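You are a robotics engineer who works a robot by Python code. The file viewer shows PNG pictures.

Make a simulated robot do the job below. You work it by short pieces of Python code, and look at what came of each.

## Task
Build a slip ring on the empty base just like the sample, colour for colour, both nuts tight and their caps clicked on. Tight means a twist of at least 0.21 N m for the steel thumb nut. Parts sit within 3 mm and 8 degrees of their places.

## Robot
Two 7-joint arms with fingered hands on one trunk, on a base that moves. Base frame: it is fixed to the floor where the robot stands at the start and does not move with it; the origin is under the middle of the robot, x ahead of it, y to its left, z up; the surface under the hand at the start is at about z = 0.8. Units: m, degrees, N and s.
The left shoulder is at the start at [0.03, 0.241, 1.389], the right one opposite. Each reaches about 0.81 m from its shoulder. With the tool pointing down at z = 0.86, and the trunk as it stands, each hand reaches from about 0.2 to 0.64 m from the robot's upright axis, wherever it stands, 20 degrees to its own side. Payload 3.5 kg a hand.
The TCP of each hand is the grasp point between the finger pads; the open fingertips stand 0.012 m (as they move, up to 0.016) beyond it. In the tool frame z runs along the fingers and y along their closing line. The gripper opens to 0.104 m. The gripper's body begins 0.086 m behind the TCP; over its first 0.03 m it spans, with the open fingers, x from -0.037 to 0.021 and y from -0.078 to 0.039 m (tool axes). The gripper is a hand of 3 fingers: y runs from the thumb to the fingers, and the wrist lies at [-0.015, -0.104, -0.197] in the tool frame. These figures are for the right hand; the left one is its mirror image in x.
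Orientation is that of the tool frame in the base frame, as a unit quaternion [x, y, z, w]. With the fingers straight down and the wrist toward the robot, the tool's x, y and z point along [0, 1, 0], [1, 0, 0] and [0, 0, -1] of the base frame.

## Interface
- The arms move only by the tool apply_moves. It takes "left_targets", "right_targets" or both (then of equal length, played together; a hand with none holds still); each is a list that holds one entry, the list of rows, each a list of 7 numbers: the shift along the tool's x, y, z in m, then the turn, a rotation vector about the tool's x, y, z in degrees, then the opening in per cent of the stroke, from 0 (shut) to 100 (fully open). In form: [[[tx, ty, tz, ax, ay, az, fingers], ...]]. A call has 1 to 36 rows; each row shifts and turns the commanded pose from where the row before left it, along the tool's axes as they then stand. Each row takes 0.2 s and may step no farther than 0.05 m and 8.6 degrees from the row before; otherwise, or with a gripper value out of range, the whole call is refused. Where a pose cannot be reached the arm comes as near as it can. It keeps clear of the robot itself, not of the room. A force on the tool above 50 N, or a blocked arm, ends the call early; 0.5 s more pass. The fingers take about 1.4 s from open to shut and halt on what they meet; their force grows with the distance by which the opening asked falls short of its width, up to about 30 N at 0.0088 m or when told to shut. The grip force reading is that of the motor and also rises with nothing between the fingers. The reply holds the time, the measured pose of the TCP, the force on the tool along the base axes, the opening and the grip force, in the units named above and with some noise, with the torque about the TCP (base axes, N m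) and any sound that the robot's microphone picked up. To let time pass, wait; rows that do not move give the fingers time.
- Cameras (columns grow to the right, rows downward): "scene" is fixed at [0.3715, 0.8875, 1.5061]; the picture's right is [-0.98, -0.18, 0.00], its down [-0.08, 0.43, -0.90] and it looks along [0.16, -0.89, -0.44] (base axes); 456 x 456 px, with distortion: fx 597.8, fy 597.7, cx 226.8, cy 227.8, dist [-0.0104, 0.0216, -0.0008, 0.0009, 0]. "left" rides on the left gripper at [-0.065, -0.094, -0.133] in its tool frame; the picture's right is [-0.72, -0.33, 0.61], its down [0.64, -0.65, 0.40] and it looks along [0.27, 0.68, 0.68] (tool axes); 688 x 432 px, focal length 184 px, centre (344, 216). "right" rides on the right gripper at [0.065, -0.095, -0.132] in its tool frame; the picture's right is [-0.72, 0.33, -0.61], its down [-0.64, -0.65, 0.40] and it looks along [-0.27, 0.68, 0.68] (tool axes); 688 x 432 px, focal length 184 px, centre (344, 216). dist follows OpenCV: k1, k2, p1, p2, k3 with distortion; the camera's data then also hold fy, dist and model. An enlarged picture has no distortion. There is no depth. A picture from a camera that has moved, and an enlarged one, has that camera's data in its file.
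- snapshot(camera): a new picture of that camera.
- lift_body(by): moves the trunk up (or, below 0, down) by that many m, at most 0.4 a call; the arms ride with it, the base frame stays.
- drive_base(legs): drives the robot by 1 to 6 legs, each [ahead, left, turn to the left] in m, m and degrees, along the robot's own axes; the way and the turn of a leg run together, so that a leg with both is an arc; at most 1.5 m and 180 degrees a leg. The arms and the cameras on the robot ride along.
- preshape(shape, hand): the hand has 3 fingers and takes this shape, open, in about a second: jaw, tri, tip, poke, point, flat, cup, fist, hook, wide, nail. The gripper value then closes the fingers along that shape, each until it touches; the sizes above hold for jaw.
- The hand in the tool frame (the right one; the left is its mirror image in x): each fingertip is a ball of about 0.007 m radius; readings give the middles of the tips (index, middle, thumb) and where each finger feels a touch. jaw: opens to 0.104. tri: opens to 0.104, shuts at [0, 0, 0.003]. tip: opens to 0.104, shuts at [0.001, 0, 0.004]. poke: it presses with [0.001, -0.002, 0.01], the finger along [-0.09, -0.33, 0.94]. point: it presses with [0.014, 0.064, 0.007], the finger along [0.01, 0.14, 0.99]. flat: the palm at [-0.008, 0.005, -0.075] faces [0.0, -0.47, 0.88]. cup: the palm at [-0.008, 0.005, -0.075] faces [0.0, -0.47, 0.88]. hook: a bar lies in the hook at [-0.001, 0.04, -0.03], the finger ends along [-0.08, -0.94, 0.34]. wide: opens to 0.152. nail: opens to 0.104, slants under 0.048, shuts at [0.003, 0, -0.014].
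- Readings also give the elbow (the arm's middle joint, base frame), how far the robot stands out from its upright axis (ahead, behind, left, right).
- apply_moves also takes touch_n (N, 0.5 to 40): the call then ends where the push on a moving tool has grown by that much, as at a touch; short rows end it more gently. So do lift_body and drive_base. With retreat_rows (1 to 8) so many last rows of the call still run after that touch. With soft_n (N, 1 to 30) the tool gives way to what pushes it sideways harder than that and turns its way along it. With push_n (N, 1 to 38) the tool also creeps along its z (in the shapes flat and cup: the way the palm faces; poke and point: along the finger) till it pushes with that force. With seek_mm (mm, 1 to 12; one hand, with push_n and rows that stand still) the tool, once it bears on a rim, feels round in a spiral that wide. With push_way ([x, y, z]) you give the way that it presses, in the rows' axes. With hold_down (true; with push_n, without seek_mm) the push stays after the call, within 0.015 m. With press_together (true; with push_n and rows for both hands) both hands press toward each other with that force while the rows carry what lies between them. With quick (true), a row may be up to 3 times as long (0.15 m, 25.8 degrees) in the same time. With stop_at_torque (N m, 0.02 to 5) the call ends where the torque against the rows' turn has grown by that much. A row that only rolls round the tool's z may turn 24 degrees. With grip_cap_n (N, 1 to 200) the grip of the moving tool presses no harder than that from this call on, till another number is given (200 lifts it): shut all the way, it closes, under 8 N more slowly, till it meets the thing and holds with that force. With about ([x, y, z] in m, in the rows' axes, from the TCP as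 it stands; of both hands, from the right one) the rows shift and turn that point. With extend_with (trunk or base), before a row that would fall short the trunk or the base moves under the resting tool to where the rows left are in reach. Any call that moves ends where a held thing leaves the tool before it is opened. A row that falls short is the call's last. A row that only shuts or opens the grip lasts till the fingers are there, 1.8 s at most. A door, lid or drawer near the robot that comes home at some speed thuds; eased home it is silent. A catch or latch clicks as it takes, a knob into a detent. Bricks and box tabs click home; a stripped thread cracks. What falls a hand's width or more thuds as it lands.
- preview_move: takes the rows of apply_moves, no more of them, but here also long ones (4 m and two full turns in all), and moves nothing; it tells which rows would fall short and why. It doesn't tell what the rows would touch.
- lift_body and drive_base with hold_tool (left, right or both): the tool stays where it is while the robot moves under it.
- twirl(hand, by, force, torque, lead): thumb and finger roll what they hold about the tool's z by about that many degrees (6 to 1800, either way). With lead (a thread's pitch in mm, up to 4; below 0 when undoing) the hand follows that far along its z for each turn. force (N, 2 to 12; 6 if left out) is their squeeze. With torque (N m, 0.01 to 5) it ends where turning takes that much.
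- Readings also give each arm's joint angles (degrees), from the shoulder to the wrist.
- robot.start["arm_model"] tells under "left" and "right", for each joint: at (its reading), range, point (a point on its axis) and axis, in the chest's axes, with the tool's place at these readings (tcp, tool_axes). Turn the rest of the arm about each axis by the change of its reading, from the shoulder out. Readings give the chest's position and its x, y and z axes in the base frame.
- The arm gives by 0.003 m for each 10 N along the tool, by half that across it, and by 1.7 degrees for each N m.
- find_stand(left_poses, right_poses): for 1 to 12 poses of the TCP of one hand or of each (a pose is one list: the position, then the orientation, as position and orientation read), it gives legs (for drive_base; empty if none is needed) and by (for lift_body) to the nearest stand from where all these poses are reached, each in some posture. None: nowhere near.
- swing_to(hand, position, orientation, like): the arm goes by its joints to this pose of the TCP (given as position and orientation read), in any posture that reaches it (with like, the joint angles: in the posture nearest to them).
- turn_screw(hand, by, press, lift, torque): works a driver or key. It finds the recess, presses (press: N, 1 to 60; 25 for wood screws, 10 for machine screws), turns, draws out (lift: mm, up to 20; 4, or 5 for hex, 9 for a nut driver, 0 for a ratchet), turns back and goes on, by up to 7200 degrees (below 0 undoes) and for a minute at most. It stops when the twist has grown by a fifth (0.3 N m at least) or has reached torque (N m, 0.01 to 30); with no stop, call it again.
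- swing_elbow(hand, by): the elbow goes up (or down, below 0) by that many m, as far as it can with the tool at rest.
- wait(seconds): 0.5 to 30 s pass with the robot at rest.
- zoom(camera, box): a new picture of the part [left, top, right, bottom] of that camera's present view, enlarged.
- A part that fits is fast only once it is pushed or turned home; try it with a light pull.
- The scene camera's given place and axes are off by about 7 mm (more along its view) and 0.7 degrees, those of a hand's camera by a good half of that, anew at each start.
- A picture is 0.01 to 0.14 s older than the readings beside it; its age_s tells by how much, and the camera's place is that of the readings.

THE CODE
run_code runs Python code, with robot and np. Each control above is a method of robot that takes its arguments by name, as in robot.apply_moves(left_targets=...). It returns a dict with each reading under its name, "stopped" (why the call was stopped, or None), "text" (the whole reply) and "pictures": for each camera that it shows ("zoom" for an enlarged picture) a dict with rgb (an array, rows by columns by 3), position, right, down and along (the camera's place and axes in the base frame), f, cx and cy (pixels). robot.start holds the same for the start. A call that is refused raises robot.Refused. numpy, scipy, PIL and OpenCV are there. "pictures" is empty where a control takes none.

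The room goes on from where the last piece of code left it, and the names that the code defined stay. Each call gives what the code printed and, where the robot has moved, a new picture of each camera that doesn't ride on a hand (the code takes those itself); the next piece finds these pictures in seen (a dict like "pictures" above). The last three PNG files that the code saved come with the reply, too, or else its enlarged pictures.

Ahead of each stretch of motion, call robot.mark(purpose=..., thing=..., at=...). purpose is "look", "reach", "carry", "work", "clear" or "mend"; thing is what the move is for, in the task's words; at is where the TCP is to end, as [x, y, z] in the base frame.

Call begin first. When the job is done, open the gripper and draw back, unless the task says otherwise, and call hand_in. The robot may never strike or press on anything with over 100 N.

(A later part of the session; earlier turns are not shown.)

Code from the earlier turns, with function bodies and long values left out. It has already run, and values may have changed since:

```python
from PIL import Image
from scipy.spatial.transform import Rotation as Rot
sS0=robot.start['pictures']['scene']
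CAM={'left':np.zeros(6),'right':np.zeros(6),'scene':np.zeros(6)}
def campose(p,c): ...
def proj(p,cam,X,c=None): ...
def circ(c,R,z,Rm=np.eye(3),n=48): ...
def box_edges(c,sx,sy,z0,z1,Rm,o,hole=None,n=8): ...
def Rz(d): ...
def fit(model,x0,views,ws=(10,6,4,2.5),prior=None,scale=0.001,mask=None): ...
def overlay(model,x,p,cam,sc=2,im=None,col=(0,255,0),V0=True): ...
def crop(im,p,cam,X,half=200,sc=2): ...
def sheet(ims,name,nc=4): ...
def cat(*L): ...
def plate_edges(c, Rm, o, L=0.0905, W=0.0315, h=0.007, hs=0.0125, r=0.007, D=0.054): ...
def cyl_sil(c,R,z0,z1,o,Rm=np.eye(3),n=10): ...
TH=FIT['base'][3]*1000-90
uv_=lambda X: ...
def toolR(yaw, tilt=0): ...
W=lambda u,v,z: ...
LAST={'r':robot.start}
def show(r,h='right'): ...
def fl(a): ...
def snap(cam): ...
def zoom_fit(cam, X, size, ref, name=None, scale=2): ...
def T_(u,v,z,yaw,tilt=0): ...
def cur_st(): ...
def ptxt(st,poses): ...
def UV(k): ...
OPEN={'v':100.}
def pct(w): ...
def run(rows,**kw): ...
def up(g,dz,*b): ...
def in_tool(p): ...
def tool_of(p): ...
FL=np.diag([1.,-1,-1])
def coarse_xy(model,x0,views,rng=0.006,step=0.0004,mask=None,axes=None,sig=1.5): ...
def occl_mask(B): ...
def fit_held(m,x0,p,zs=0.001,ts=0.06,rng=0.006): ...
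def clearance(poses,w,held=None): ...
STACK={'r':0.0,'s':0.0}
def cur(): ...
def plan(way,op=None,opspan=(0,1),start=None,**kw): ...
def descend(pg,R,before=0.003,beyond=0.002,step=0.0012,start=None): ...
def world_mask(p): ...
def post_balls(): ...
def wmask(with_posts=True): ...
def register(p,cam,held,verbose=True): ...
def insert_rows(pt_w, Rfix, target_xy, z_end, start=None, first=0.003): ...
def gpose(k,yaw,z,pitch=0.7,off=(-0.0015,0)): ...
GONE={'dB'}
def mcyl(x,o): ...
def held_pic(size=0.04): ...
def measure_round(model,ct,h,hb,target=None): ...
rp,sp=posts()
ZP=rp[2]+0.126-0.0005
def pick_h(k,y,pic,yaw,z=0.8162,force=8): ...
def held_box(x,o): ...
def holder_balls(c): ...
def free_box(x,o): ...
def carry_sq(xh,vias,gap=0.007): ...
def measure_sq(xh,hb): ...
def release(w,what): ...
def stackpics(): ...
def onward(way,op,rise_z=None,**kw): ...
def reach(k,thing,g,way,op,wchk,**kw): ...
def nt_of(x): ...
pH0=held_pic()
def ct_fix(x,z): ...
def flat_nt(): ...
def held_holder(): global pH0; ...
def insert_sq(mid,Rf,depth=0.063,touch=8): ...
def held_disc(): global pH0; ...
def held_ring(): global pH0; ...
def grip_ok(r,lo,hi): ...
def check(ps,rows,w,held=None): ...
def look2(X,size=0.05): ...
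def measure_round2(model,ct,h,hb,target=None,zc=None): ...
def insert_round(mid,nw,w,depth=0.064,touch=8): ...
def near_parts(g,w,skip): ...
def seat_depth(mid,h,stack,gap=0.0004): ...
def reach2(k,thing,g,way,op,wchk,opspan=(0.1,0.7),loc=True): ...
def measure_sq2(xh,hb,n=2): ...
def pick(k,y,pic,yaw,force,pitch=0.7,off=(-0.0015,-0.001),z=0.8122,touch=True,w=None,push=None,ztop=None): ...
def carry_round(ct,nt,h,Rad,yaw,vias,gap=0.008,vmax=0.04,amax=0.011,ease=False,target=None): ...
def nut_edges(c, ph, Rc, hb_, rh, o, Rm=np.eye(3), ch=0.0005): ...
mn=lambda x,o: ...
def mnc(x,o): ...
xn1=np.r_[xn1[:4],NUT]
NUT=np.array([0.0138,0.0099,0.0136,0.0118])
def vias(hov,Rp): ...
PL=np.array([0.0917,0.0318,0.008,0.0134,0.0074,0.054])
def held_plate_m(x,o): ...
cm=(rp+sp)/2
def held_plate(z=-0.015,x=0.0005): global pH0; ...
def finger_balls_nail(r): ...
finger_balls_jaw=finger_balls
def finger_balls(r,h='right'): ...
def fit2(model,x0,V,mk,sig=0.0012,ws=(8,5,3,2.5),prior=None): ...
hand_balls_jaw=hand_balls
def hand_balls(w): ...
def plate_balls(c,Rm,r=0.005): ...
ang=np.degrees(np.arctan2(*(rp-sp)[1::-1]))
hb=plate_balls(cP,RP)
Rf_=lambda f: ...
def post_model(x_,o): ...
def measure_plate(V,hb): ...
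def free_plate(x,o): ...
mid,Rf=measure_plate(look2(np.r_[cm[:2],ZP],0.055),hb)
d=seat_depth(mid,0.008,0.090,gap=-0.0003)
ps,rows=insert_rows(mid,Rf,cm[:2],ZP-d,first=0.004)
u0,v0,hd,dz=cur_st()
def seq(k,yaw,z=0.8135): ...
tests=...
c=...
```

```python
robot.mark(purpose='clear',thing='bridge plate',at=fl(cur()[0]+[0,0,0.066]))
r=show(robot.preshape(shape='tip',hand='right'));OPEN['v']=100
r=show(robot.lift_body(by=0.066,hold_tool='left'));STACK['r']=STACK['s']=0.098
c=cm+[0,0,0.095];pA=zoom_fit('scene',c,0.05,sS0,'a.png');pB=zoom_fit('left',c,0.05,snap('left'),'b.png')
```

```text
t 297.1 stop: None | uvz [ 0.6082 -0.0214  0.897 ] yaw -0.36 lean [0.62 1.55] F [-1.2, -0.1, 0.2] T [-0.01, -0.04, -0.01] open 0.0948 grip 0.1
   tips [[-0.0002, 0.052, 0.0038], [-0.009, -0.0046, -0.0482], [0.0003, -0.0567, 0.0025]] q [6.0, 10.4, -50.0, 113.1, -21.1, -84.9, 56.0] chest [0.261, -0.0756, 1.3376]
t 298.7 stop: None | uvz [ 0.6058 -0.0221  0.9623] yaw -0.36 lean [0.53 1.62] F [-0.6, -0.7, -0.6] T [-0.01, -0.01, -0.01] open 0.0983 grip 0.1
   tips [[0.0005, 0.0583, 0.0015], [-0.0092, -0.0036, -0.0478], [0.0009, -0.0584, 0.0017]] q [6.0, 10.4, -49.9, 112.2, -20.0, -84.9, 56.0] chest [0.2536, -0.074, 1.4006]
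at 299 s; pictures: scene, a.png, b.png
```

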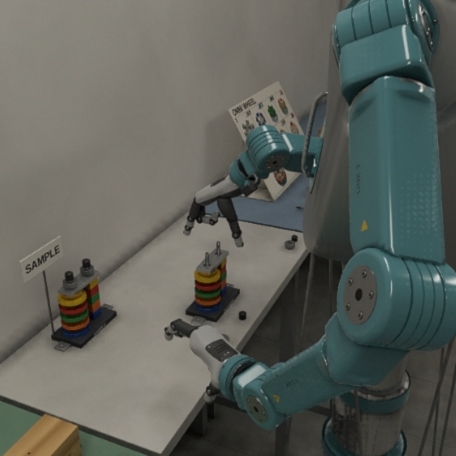

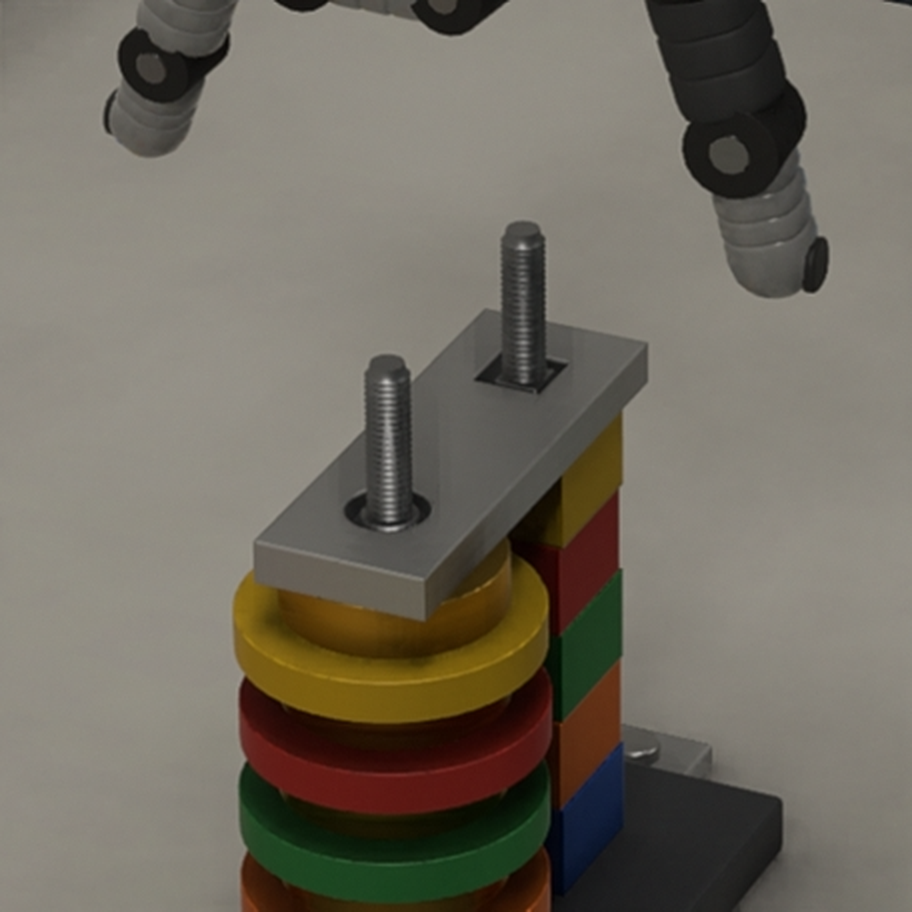

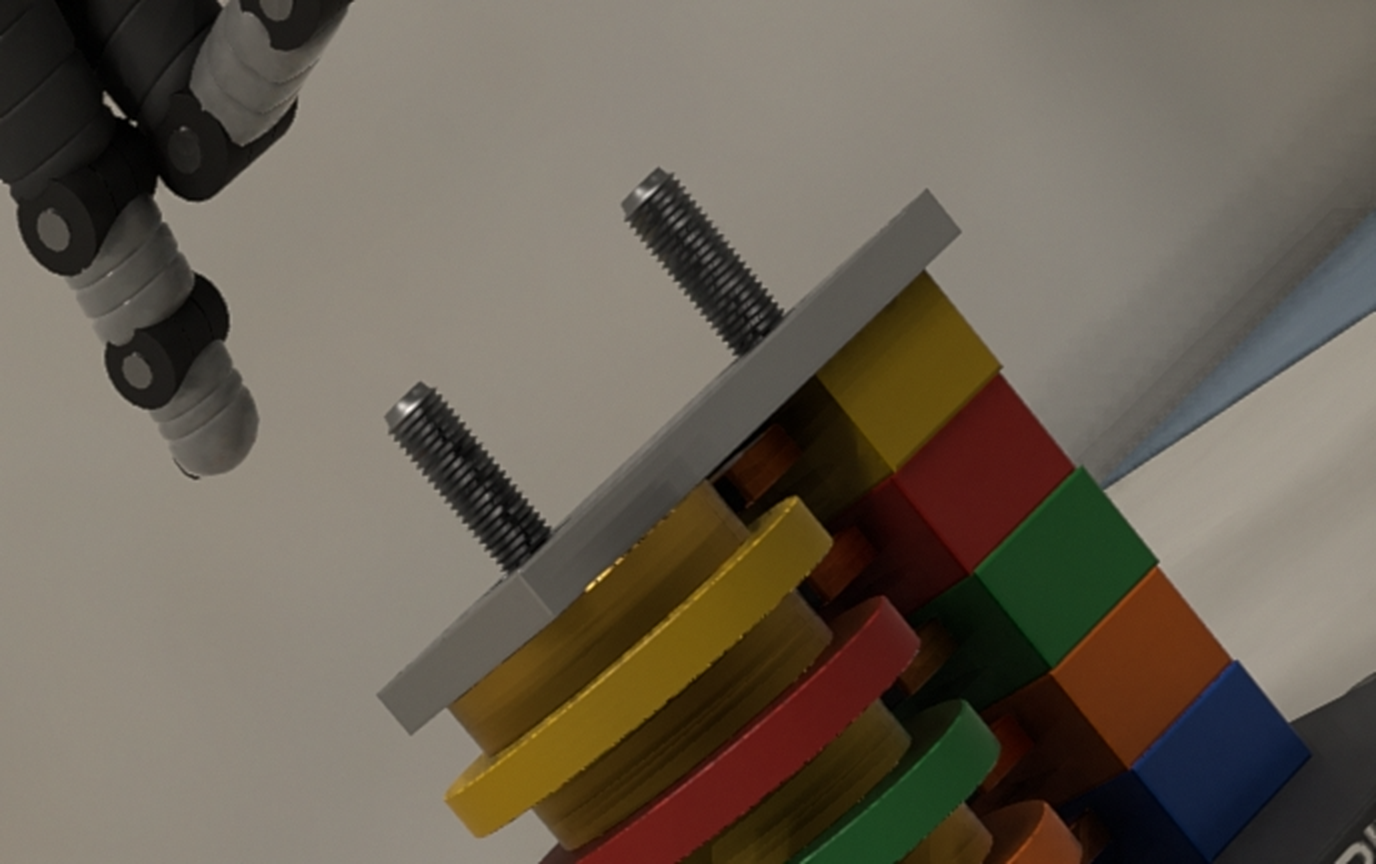

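```python
nohold=np.array([[0,0,0,0.001]])
def stack_balls(): return np.array([[0,0,0,0.001]])
pB=zoom_fit('left',cm+[0,0,0.108],0.035,snap('left'));pA=zoom_fit('scene',cm+[0,0,0.108],0.04,sS0)
def thread_model(x_,o):
    E=[]
    for q in(rp,sp):
        E.append(cyl_sil(q,0.0036,0.102,0.123,o,n=16))
        P,T,N=circ(q,0.0029,0.1258,n=16);E.append((P,T,(((o-P)*N).sum(1)<0)^(o[2]<P[0,2])))
    return cat(*E)
post_model=thread_model
VR=[register(p,c,nohold) for p,c in((pA,'scene'),(pB,'left'))]
xPl,q=fit(free_plate,np.r_[cm[:2],0.9098,0,0,np.radians(ang)],VR,ws=(8,5,3,2),prior=lambda x:x[3:5]/0.01,mask=occl_mask(post_balls()[post_balls()[:,2]>0.912]))
print(uv_(xPl[:3]),uv_(cm),np.degrees(xPl[3:5]),np.degrees(xPl[5])-ang,q)
sheet([crop(overlay(free_plate,xPl,p,c,im=overlay(post_model,None,p,c,col=(255,255,0))),p,c,xPl[:3]+[0,0,0.008],400) for p,c in VR],'a.png',2)
from scipy.ndimage import map_coordinates
p=VR[1][0];gimg=np.asarray(p['rgb']).astype(float).mean(2);o=campose(p,CAM['left'])[0]
for q_ in(rp,sp):
    d=q_-o;d[2]=0;d/=np.linalg.norm(d);n_=np.array([-d[1],d[0],0]);zz=np.linspace(0.102,0.123,400)
    for s_ in(-0.0037,0.0037):
        uv=proj(p,'left',q_+n_*s_+zz[:,None]*[0,0,1.]);I=map_coordinates(gimg,[uv[:,1],uv[:,0]],order=1);I-=np.polyval(np.polyfit(zz,I,2),zz)
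        ps_=np.linspace(0.0008,0.0022,500);A=[abs((I*np.exp(2j*np.pi*zz/pp)).sum()) for pp in ps_];print('pitch mm',round(ps_[np.argmax(A)]*1000,3))
```

```text
reg scene [0.02 0.   0.44] (83, 0.56)
 reg left [ 0.73 -1.7   0.22] (83, 0.41)
[ 0.6066 -0.0226  0.9095] [ 0.6064 -0.0229  0.8118] [-0.0854 -0.1017] 0.11669696780320749 (220, 0.38)
pitch mm 1.249
pitch mm 1.252
pitch mm 1.249
pitch mm 1.249
at 299 s; pictures: a.png
```

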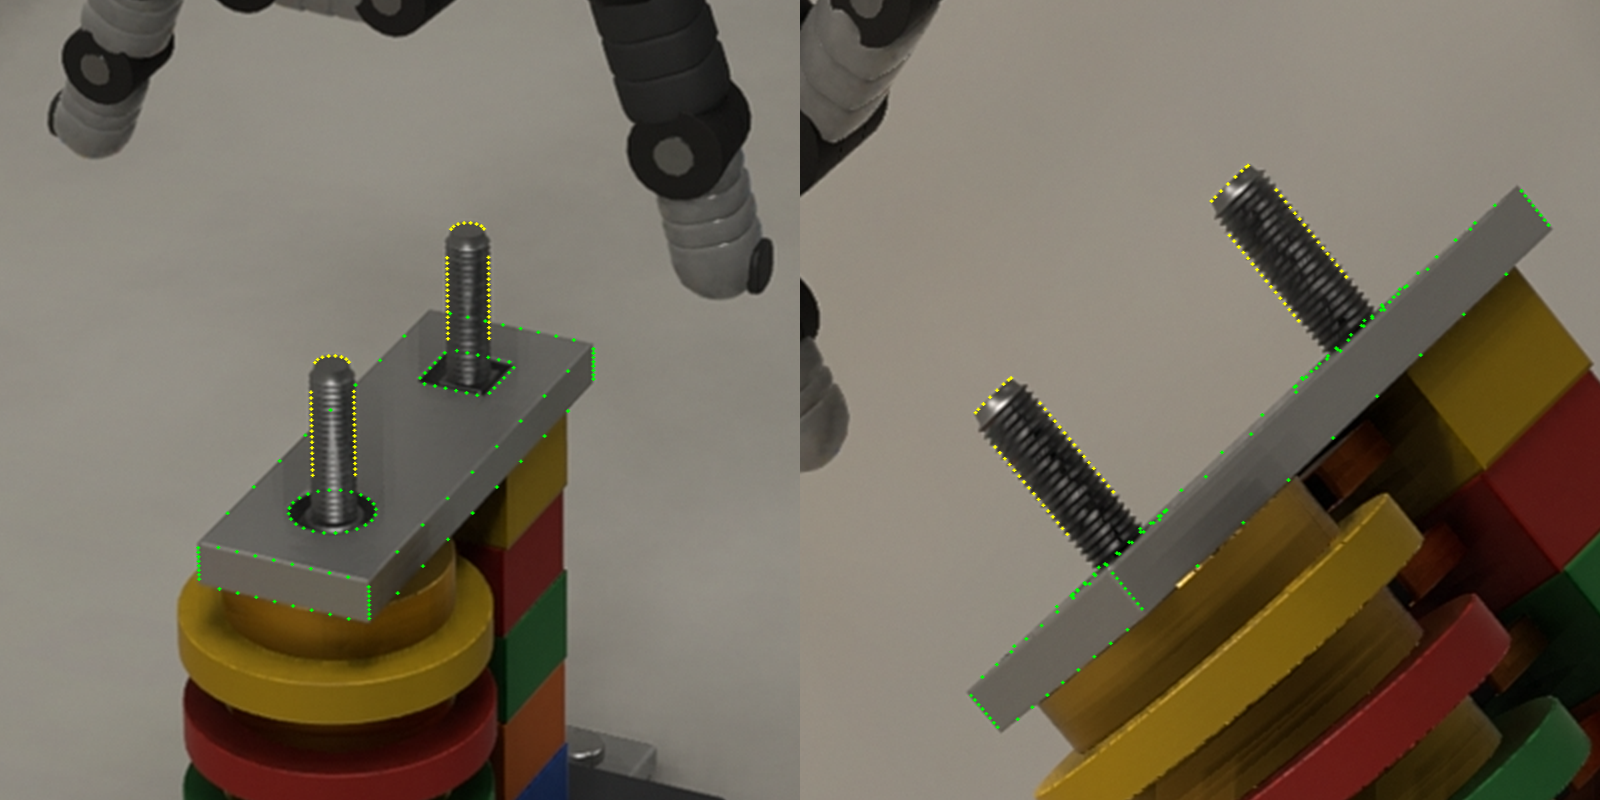

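```python
def post_model(x_,o):
    Rm=Rz(np.degrees(xPl[5]));return cat(thread_model(None,o),box_edges(xPl[:3],PL[0],PL[1],-0.008,0,Rm,o,n=12))
def finger_balls_tip(r):
    T=np.array(r['right_fingertips']);B=[];w=T[0,1]-T[2,1]-0.014;yk=0.035+0.03*w/0.104
    def chain(pts,rad):
        for a,b in zip(pts[:-1],pts[1:]):
            for s_ in np.linspace(0,1,8): B.append([*(np.array(a)*(1-s_)+np.array(b)*s_),rad])
    chain([T[0],[0.011,yk,-0.037],[0.014,0.027,-0.078]],0.0085)
    chain([T[1],[-0.011,0.003,-0.033],[-0.017,0.033,-0.035],[-0.018,0.027,-0.078]],0.009)
    mid=np.array([0,T[2,1]*0.55-0.018,-0.04]);chain([T[2],mid],0.0095);chain([mid,[0,-0.032,-0.075]],0.014)
    return np.array(B)
def finger_balls(r,h='right'):
    return {'nail':finger_balls_nail,'tip':finger_balls_tip}.get(r['right_shape'],finger_balls_jaw)(r)
def hand_balls(w):
    B=hand_balls_jaw(w)
    if LAST['r']['right_shape']=='tip':
        r_={'right_fingertips':[[0.001,w/2+0.007,0.004],[-0.009,-0.004,-0.048],[0,-w/2-0.007,0.003]]};return np.vstack([finger_balls_tip(r_),B[27:]])
    return B
def locate_nut(x0,pk):
    m_=lambda x,o:nut_edges(x[:3],x[3]*100,NUT[0],NUT[1],0,o);mk=world_mask(pk)
    x=coarse_xy(m_,x0[:4],[(pk,'right')],rng=0.004,mask=mk)
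    x,q=fit(m_,x,[(pk,'right')],ws=(8,5,3),mask=mk,prior=lambda x:np.array([(x[2]-0.8138)/0.0003]))
    Image.fromarray(overlay(m_,x,pk,'right')).save('a.png');print(uv_(x[:3]),np.degrees(x[3]*100),q);return x
k='nut1';yaw=np.degrees(xn1[3]*100)+15-TH;print(yaw)
g=gpose(k,yaw,0.814,pitch=0,off=(0.0007,-0.0005))
way=[(W(0.585,0.07,0.96),toolR(TH+yaw*0.55),0.035),up(g,0.07,0.03),up(g,0.026)]
ps,rows=plan(way,op=pct(0.040),opspan=(0.1,0.75))
print(clearance(ps[:4],0.104))
if check(ps,rows,0.05):
    robot.mark(purpose='reach',thing='steel thumb nut',at=fl(g[0]));r=run(rows)
    pk=zoom_fit('right',xn1[:3],0.03,snap('right'));y=locate_nut(xn1,pk)
```

```text
45.150296974859984
{}
10 rows; clear {'rp': 19} from 0 | every row is in reach
t 301.2 stop: None | uvz [0.5328 0.0973 0.8387] yaw 45.01 lean [ 0.19 -0.17] F [0.3, 0.5, -1.0] T [0.01, -0.02, 0.01] open 0.0395 grip 0.1
   tips [[-0.0004, 0.0249, 0.0035], [-0.0088, -0.0032, -0.0481], [-0.0002, -0.0262, 0.0027]] q [13.0, 5.6, -68.8, 81.1, -8.2, -48.4, 36.1] chest [0.2534, -0.0739, 1.4043]
    {"right joints allow a turn about the tool's z of": [20.0, -100.0]}
[0.5278 0.0986 0.8144] 16.781522416919447 (26, 0.24)
at 301 s; pictures: scene, a.png
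```

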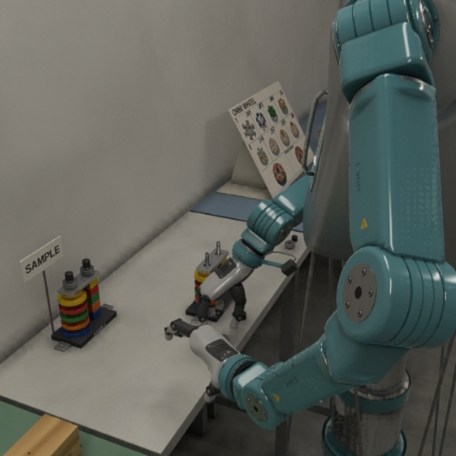

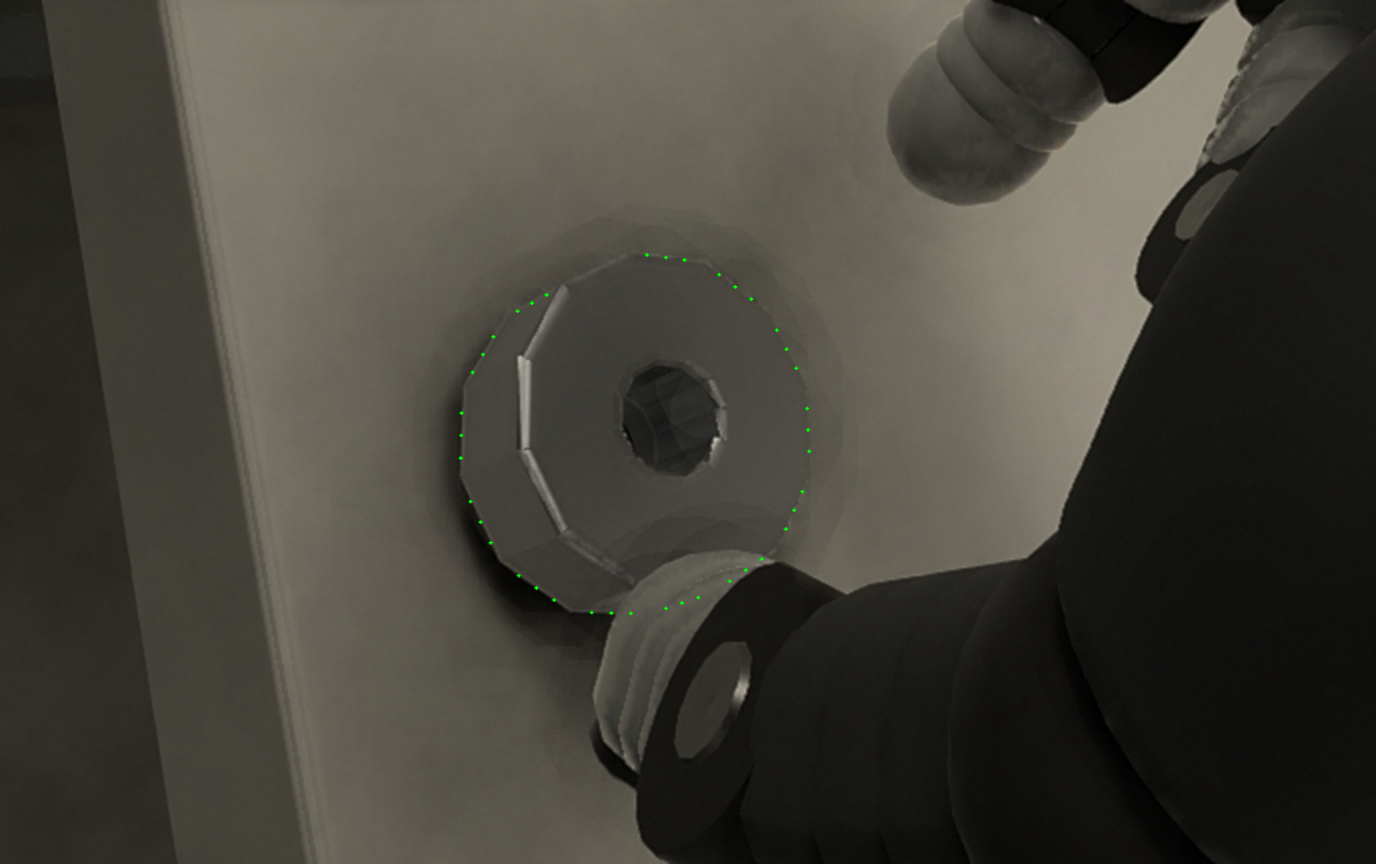

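```python
m_=lambda x,o:nut_edges(x[:3],x[3]*100,NUT[0],NUT[1],0.0046,o)
tp,tR=tool_of(pk)
for zs in(0.0003,0.001,0.005):
    x_,q=fit(m_,y,[(pk,'right')],ws=(5,3),mask=world_mask(pk),prior=lambda x:np.array([(x[2]-0.8138)/zs]));print(zs,tR.T@(x_[:3]-tp),uv_(x_[:3]),q)
print(uv_(tp),uv_(cur()[0]))
pl_=zoom_fit('left',xn1[:3]+[0,0,0.01],0.03,snap('left'))
xl=coarse_xy(mnc,xn1,[(pl_,'left')],rng=0.003);m2_=lambda x,o:nut_edges(x[:3],x[3]*100,NUT[0],NUT[1],0,o)
xl,q=fit(m2_,xl[:4],[(pl_,'left')],ws=(10,6,3));print(uv_(xl[:3]),q)
def balls_model(C,rad=0.007,lower=0.3):
    def m(x,o):
        E=[]
        for c in C:
            c=c+x[:3];d=o-c;d/=np.linalg.norm(d);a=np.cross(d,[0,0,1.]);a/=np.linalg.norm(a);b=np.cross(a,d);t=np.linspace(0,2*np.pi,24,endpoint=False)[:,None]
            N=np.cos(t)*a+np.sin(t)*b;E.append((c+N*rad,-np.sin(t)*a+np.cos(t)*b,N[:,2]<lower))
        return cat(*E)
    return m
T=np.array(LAST['r']['right_fingertips'])[[0,2]];bm=balls_model(tp+T@tR.T)
im=overlay(bm,np.zeros(3),pl_,'left',im=overlay(m2_,xl,pl_,'left'),col=(255,0,0));Image.fromarray(im).save('a.png')
```

```text
0.0003 [ 0.0034 -0.0018  0.0242] [0.5279 0.0987 0.8143] (50, 0.45)
0.001 [ 0.0035 -0.0019  0.024 ] [0.5278 0.0987 0.8145] (50, 0.5)
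0.005 [ 0.0035 -0.0019  0.0239] [0.5277 0.0986 0.8146] (51, 0.49)
[0.5315 0.0976 0.8385] [0.5321 0.0975 0.8386]
[0.5295 0.0971 0.8143] (39, 0.22)
at 301 s; pictures: a.png
```

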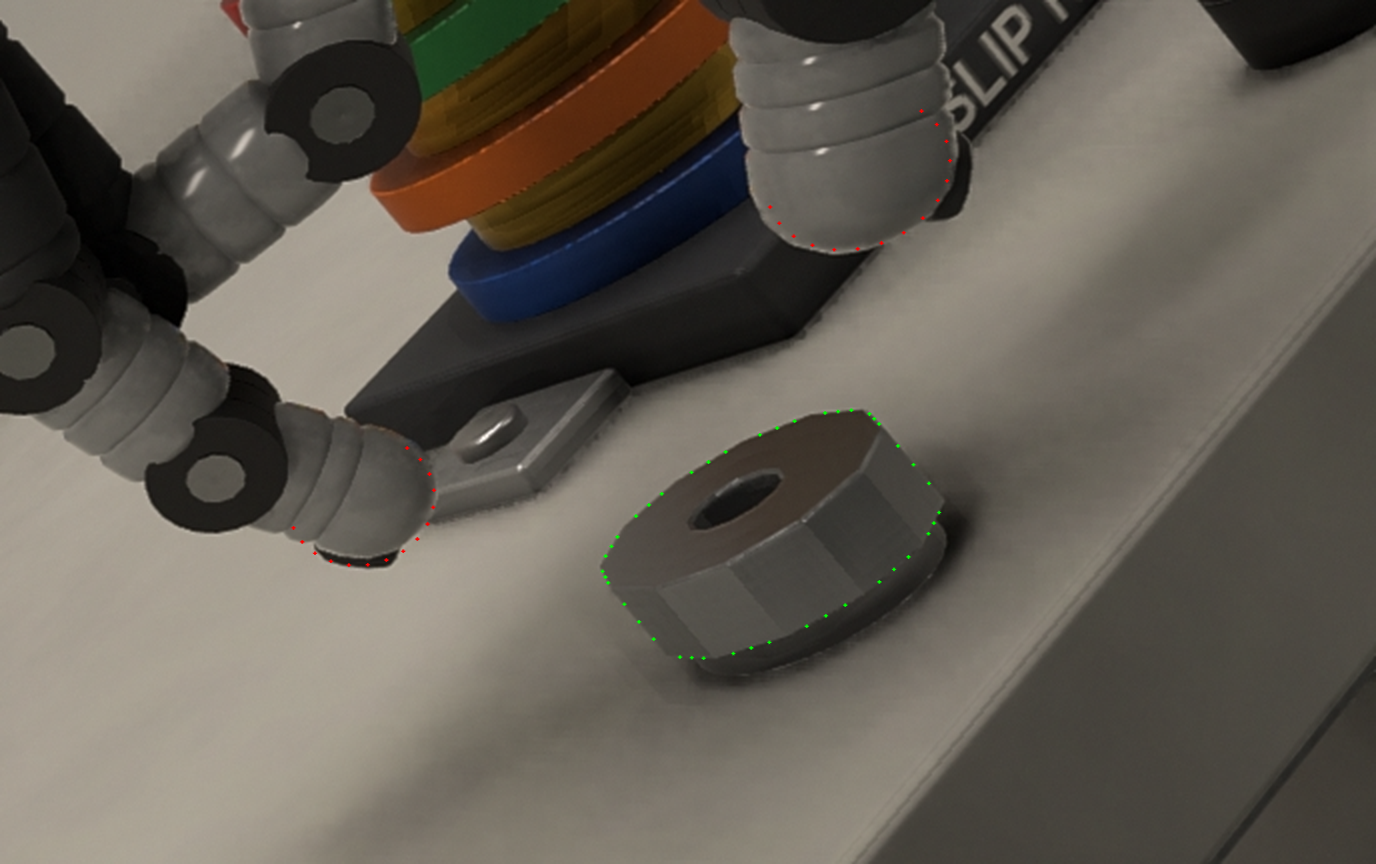

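```python
def go_rel(c_now,c_want,yaw,vmax=0.012,amax=0.006):
    # c_now: where the part is in the tool frame; c_want: where it is to be
    tp,tR=cur();X=tp+tR@c_now;R=toolR(TH+yaw);p=X-R@c_want
    ps,rows=descend(p,R,0.002,0.0001,start=(tp,tR));return ps,rows
def held_nut_m(x,o): return nut_edges(x[:3],x[5],NUT[0],NUT[1],0.0046,o,Rot.from_rotvec([x[3],x[4],0]).as_matrix()@FL)
def held_nut(z=0.0):
    global pH0
    pH0=held_pic(0.028);xh=fit_held(held_nut_m,[0.0,-0.0006,z,0,0,np.radians(15)],pH0,zs=0.001,ts=0.04,rng=0.004)
    Image.fromarray(overlay(held_nut_m,xh,in_tool(pH0),'right')).save('a.png');return xh
ps,rows=go_rel(np.array([0.0032,-0.0018,0.024]),np.array([0.0002,-0.0006,0.0]),45.7)
if check(ps,rows,0.04):
    r=run(rows);r=run([[0,0,0,0,0,0,0]]*3,grip_cap_n=6);xh=held_nut()
    pl_=zoom_fit('left',xn1[:3],0.03,snap('left'),'b.png')
```

```text
6 rows; clear {} from 0 | every row is in reach
t 302.7 stop: None | uvz [0.5305 0.1    0.8161] yaw 45.58 lean [-0.34 -0.38] F [0.9, -0.3, 1.8] T [-0.04, 0.0, 0.01] open 0.0412 grip 0.0
   tips [[-0.0003, 0.0271, 0.0039], [-0.0092, -0.0031, -0.0472], [0.0005, -0.0286, 0.0031]] q [13.0, 3.6, -68.9, 74.5, -9.1, -43.9, 36.6] chest [0.2534, -0.074, 1.4043]
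    {"right joints allow a turn about the tool's z of": [10.0, -40.0]}
t 304.5 stop: None | uvz [0.5306 0.1001 0.8164] yaw 45.68 lean [-0.17 -0.19] F [-0.1, 0.4, 0.5] T [-0.04, -0.01, 0.01] open 0.0243 grip 5.8
   tips [[0.0004, 0.0184, 0.004], [-0.009, -0.0037, -0.0532], [-0.0004, -0.0204, 0.0023]] q [13.0, 3.7, -68.9, 74.5, -9.1, -43.9, 36.6] chest [0.2534, -0.074, 1.4043]
    {'left_mean force': [-0.18, -0.09, 0.06], 'right_mean force': [-0.02, -0.15, 0.23], 'right_touch': [[0.0001, 0.0148, 0.0044], None, [0.0017, -0.0143, 0.0029]], "right joints allow a turn about the tool's z of": [10.0, -40.0]}
in hand [0.25 0.01 1.33] [-0.28  0.86 13.58] (42, 0.25)
at 304 s; pictures: scene, a.png, b.png
```

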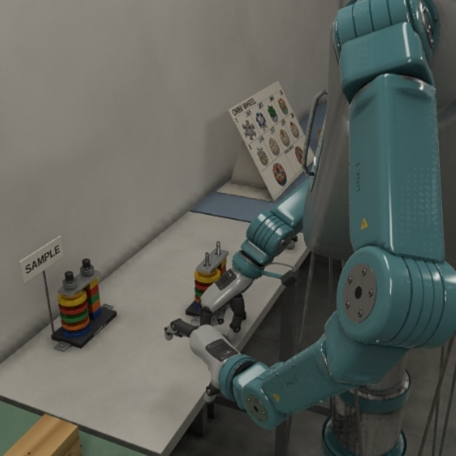

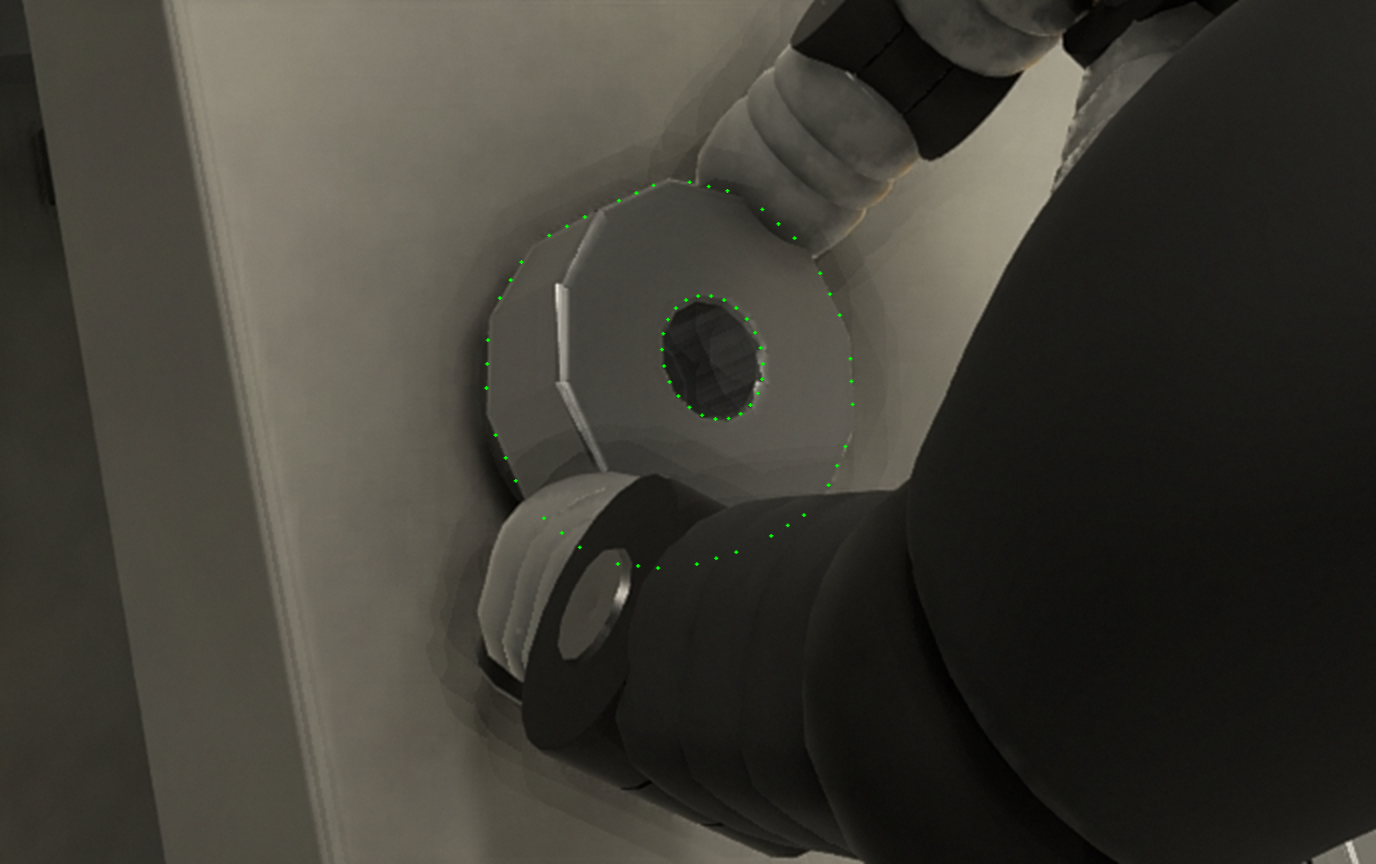

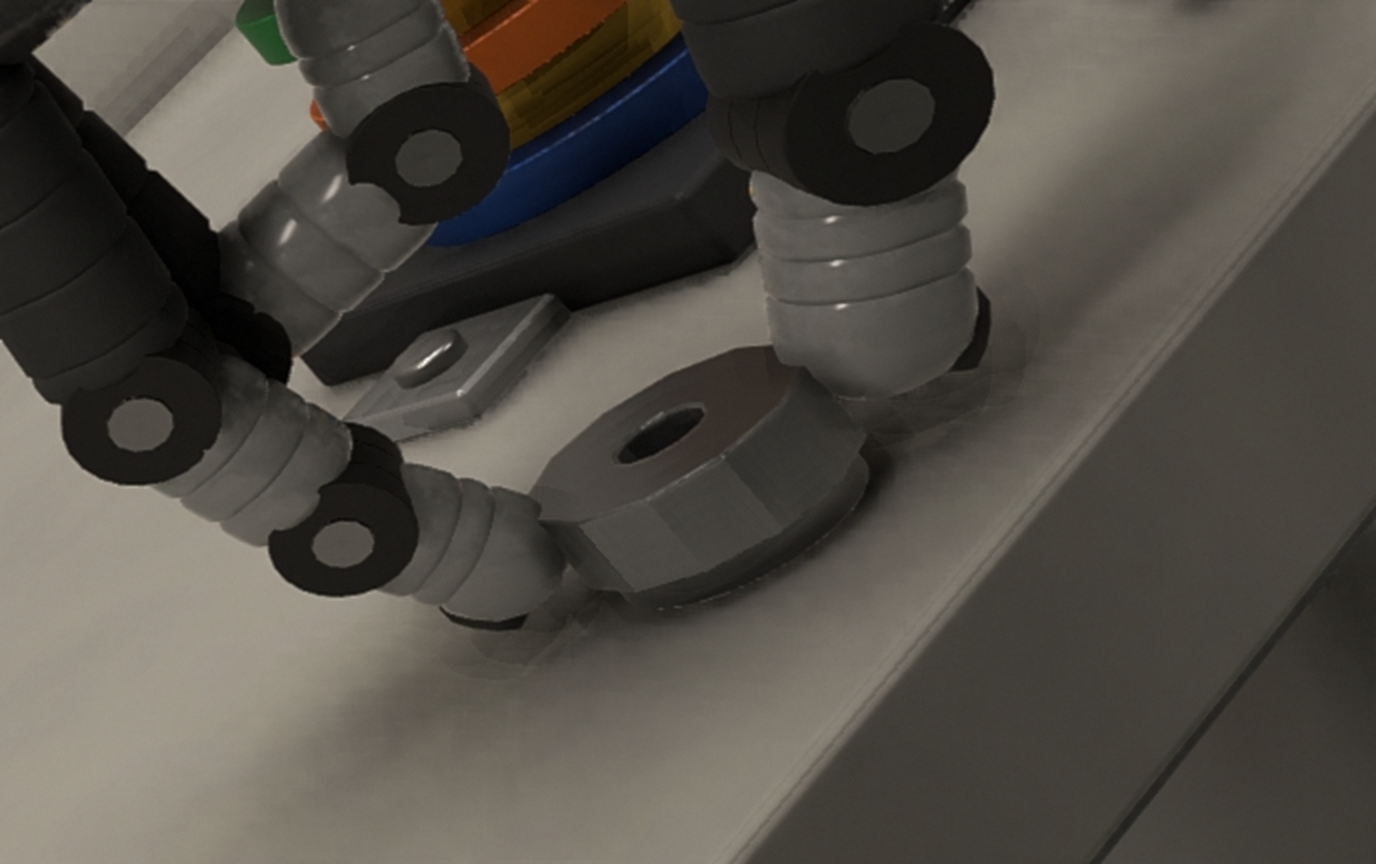

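```python
GONE.add('nut1')
def free_nut(x,o):
    Rm=Rot.from_rotvec([x[3],x[4],0]).as_matrix();return nut_edges(x[:3],x[5],NUT[0],NUT[1],0.0046,o,Rm)
def measure_nut(target,ct,ph_t,hb):
    V=look2(np.r_[target[:2],ZP-0.008],0.04);tp,tR=cur()
    d=tR@FL@np.array([np.cos(ph_t),np.sin(ph_t),0]);ph=np.arctan2(d[1],d[0])
    VR=[register(p,c,hb) for p,c in V];mk=wmask(False)
    x=coarse_xy(free_nut,np.r_[tp+tR@ct,0,0,ph],VR,rng=0.003,step=0.0005,mask=mk,axes=np.eye(3))
    x,q=fit(free_nut,x,VR,ws=(6,4,3,2.5),mask=mk,prior=lambda x:x[3:5]/0.05)
    sheet([crop(overlay(free_nut,x,p,c,im=overlay(post_model,None,p,c,col=(255,255,0))),p,c,x[:3]-[0,0,0.012],300) for p,c in VR],'a.png',2)
    nw=Rot.from_rotvec([x[3],x[4],0]).as_matrix()[:,2];bot=x[:3]-nw*NUT[2]
    print(q,'bottom offset',(uv_(bot-np.r_[target[:2],ZP])*1000).round(2),'tilt',np.degrees(uv_(nw)[:2]).round(2),'in tool',tR.T@(x[:3]-tp));return bot,nw
ct=np.array([0.0002,-0.0003,0.001]);tp,tR=cur()
robot.mark(purpose='carry',thing='steel thumb nut',at=fl(np.r_[rp[:2],ZP+0.011]))
def vias(hov,Rp):
    return [(tp+[0,0,0.04],tR,0.03),(W(0.572,0.07,hov[2]+0.010),Rp,0.03)]
res=carry_round(ct,np.array([0,0,-1.]),NUT[2],0.0138,45,vias,gap=0.005,vmax=0.03,amax=0.006,ease=True)
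if res:
    r,hb=res
    if r['stopped'] is None: bot,nw=measure_nut(rp,ct,xh[5],hb)
```

```text
16 rows; clear {'rp': 4, 'sp': 29} from 5 | every row is in reach
t 308.0 stop: None | uvz [0.6058 0.0051 0.9559] yaw 45.01 lean [ 0.11 -0.03] F [-0.1, -1.0, -1.4] T [0.0, -0.02, 0.01] open 0.0243 grip 6.0
   tips [[0.0004, 0.0184, 0.004], [-0.0097, -0.003, -0.058], [0.0003, -0.0192, 0.0026]] q [20.8, 23.8, -59.4, 109.6, 14.1, -64.1, 25.2] chest [0.2535, -0.074, 1.404]
    {'right_touch': [[-0.0008, 0.014, 0.0037], None, [0.0002, -0.0137, 0.0029]], "right joints allow a turn about the tool's z of": [60.0, -210.0]}
aim [0.6067 0.004  0.9569]
 reg scene [0.13 0.03 0.54] (143, 0.44)
 reg left [ 0.21 -1.05  0.19] (181, 0.32)
(76, 0.52) bottom offset [-0.37  0.17  3.31] tilt [-1.55  1.18] in tool [-0.0006 -0.0004  0.0017]
at 308 s; pictures: scene, a.png
```

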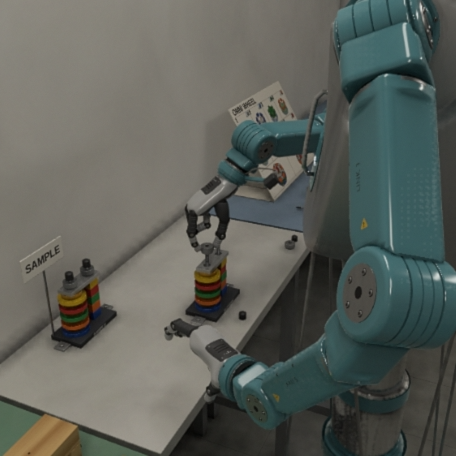

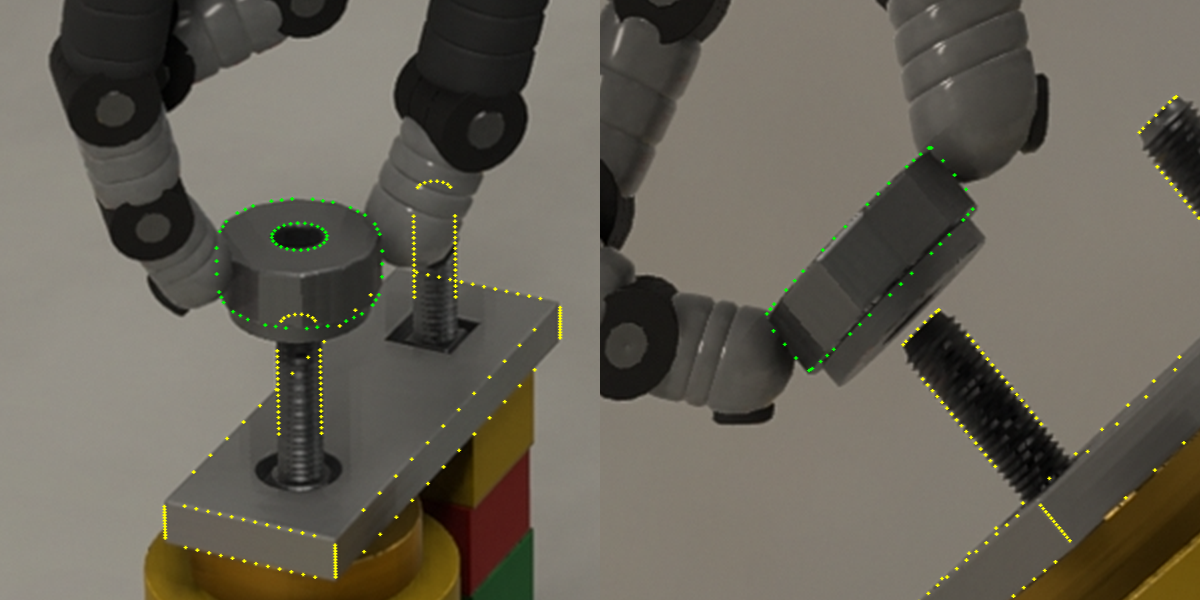

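```python
pz=zoom_fit('left',np.r_[rp[:2],ZP+0.004],0.015,snap('left'),'c.png')
tp,tR=cur();dxy=np.r_[rp[:2]-bot[:2],0];o=OPEN['v']
d0=tR.T@dxy
rows=[[d0[0],d0[1],0.0012,0,0,0,o]]+[[0,0,0.001,0,0,0,o]]*10
z0=tp[2];r=run(rows,touch_n=2.0);print('went down',z0-cur()[0][2])
bot2,nw2=measure_nut(rp,ct,xh[5],hb)
pz=zoom_fit('left',np.r_[rp[:2],ZP],0.015,snap('left'),'b.png')
```

```text
t 310.5 stop: None | uvz [0.6068 0.004  0.9458] yaw 45.01 lean [ 0.11 -0.03] F [-0.2, 0.7, -0.5] T [0.05, -0.01, 0.02] open 0.0243 grip 5.5
   tips [[0.0004, 0.0184, 0.004], [-0.0097, -0.003, -0.058], [0.0003, -0.0192, 0.0026]] q [20.3, 23.7, -59.6, 107.7, 13.8, -62.1, 24.9] chest [0.2534, -0.0739, 1.404]
    {'right_touch': [[-0.0001, 0.0143, 0.0039], None, [0.0009, -0.0141, 0.0018]], "right joints allow a turn about the tool's z of": [60.0, -200.0]}
went down 0.00950294153174469
 reg scene [0.14 0.02 0.53] (115, 0.26)
 reg left [ 0.11 -1.05  0.22] (170, 0.32)
(62, 0.59) bottom offset [-0.65  1.5  -6.65] tilt [-0.61  1.35] in tool [0.0018 0.0009 0.0021]
at 311 s; pictures: scene, c.png, a.png, b.png
```

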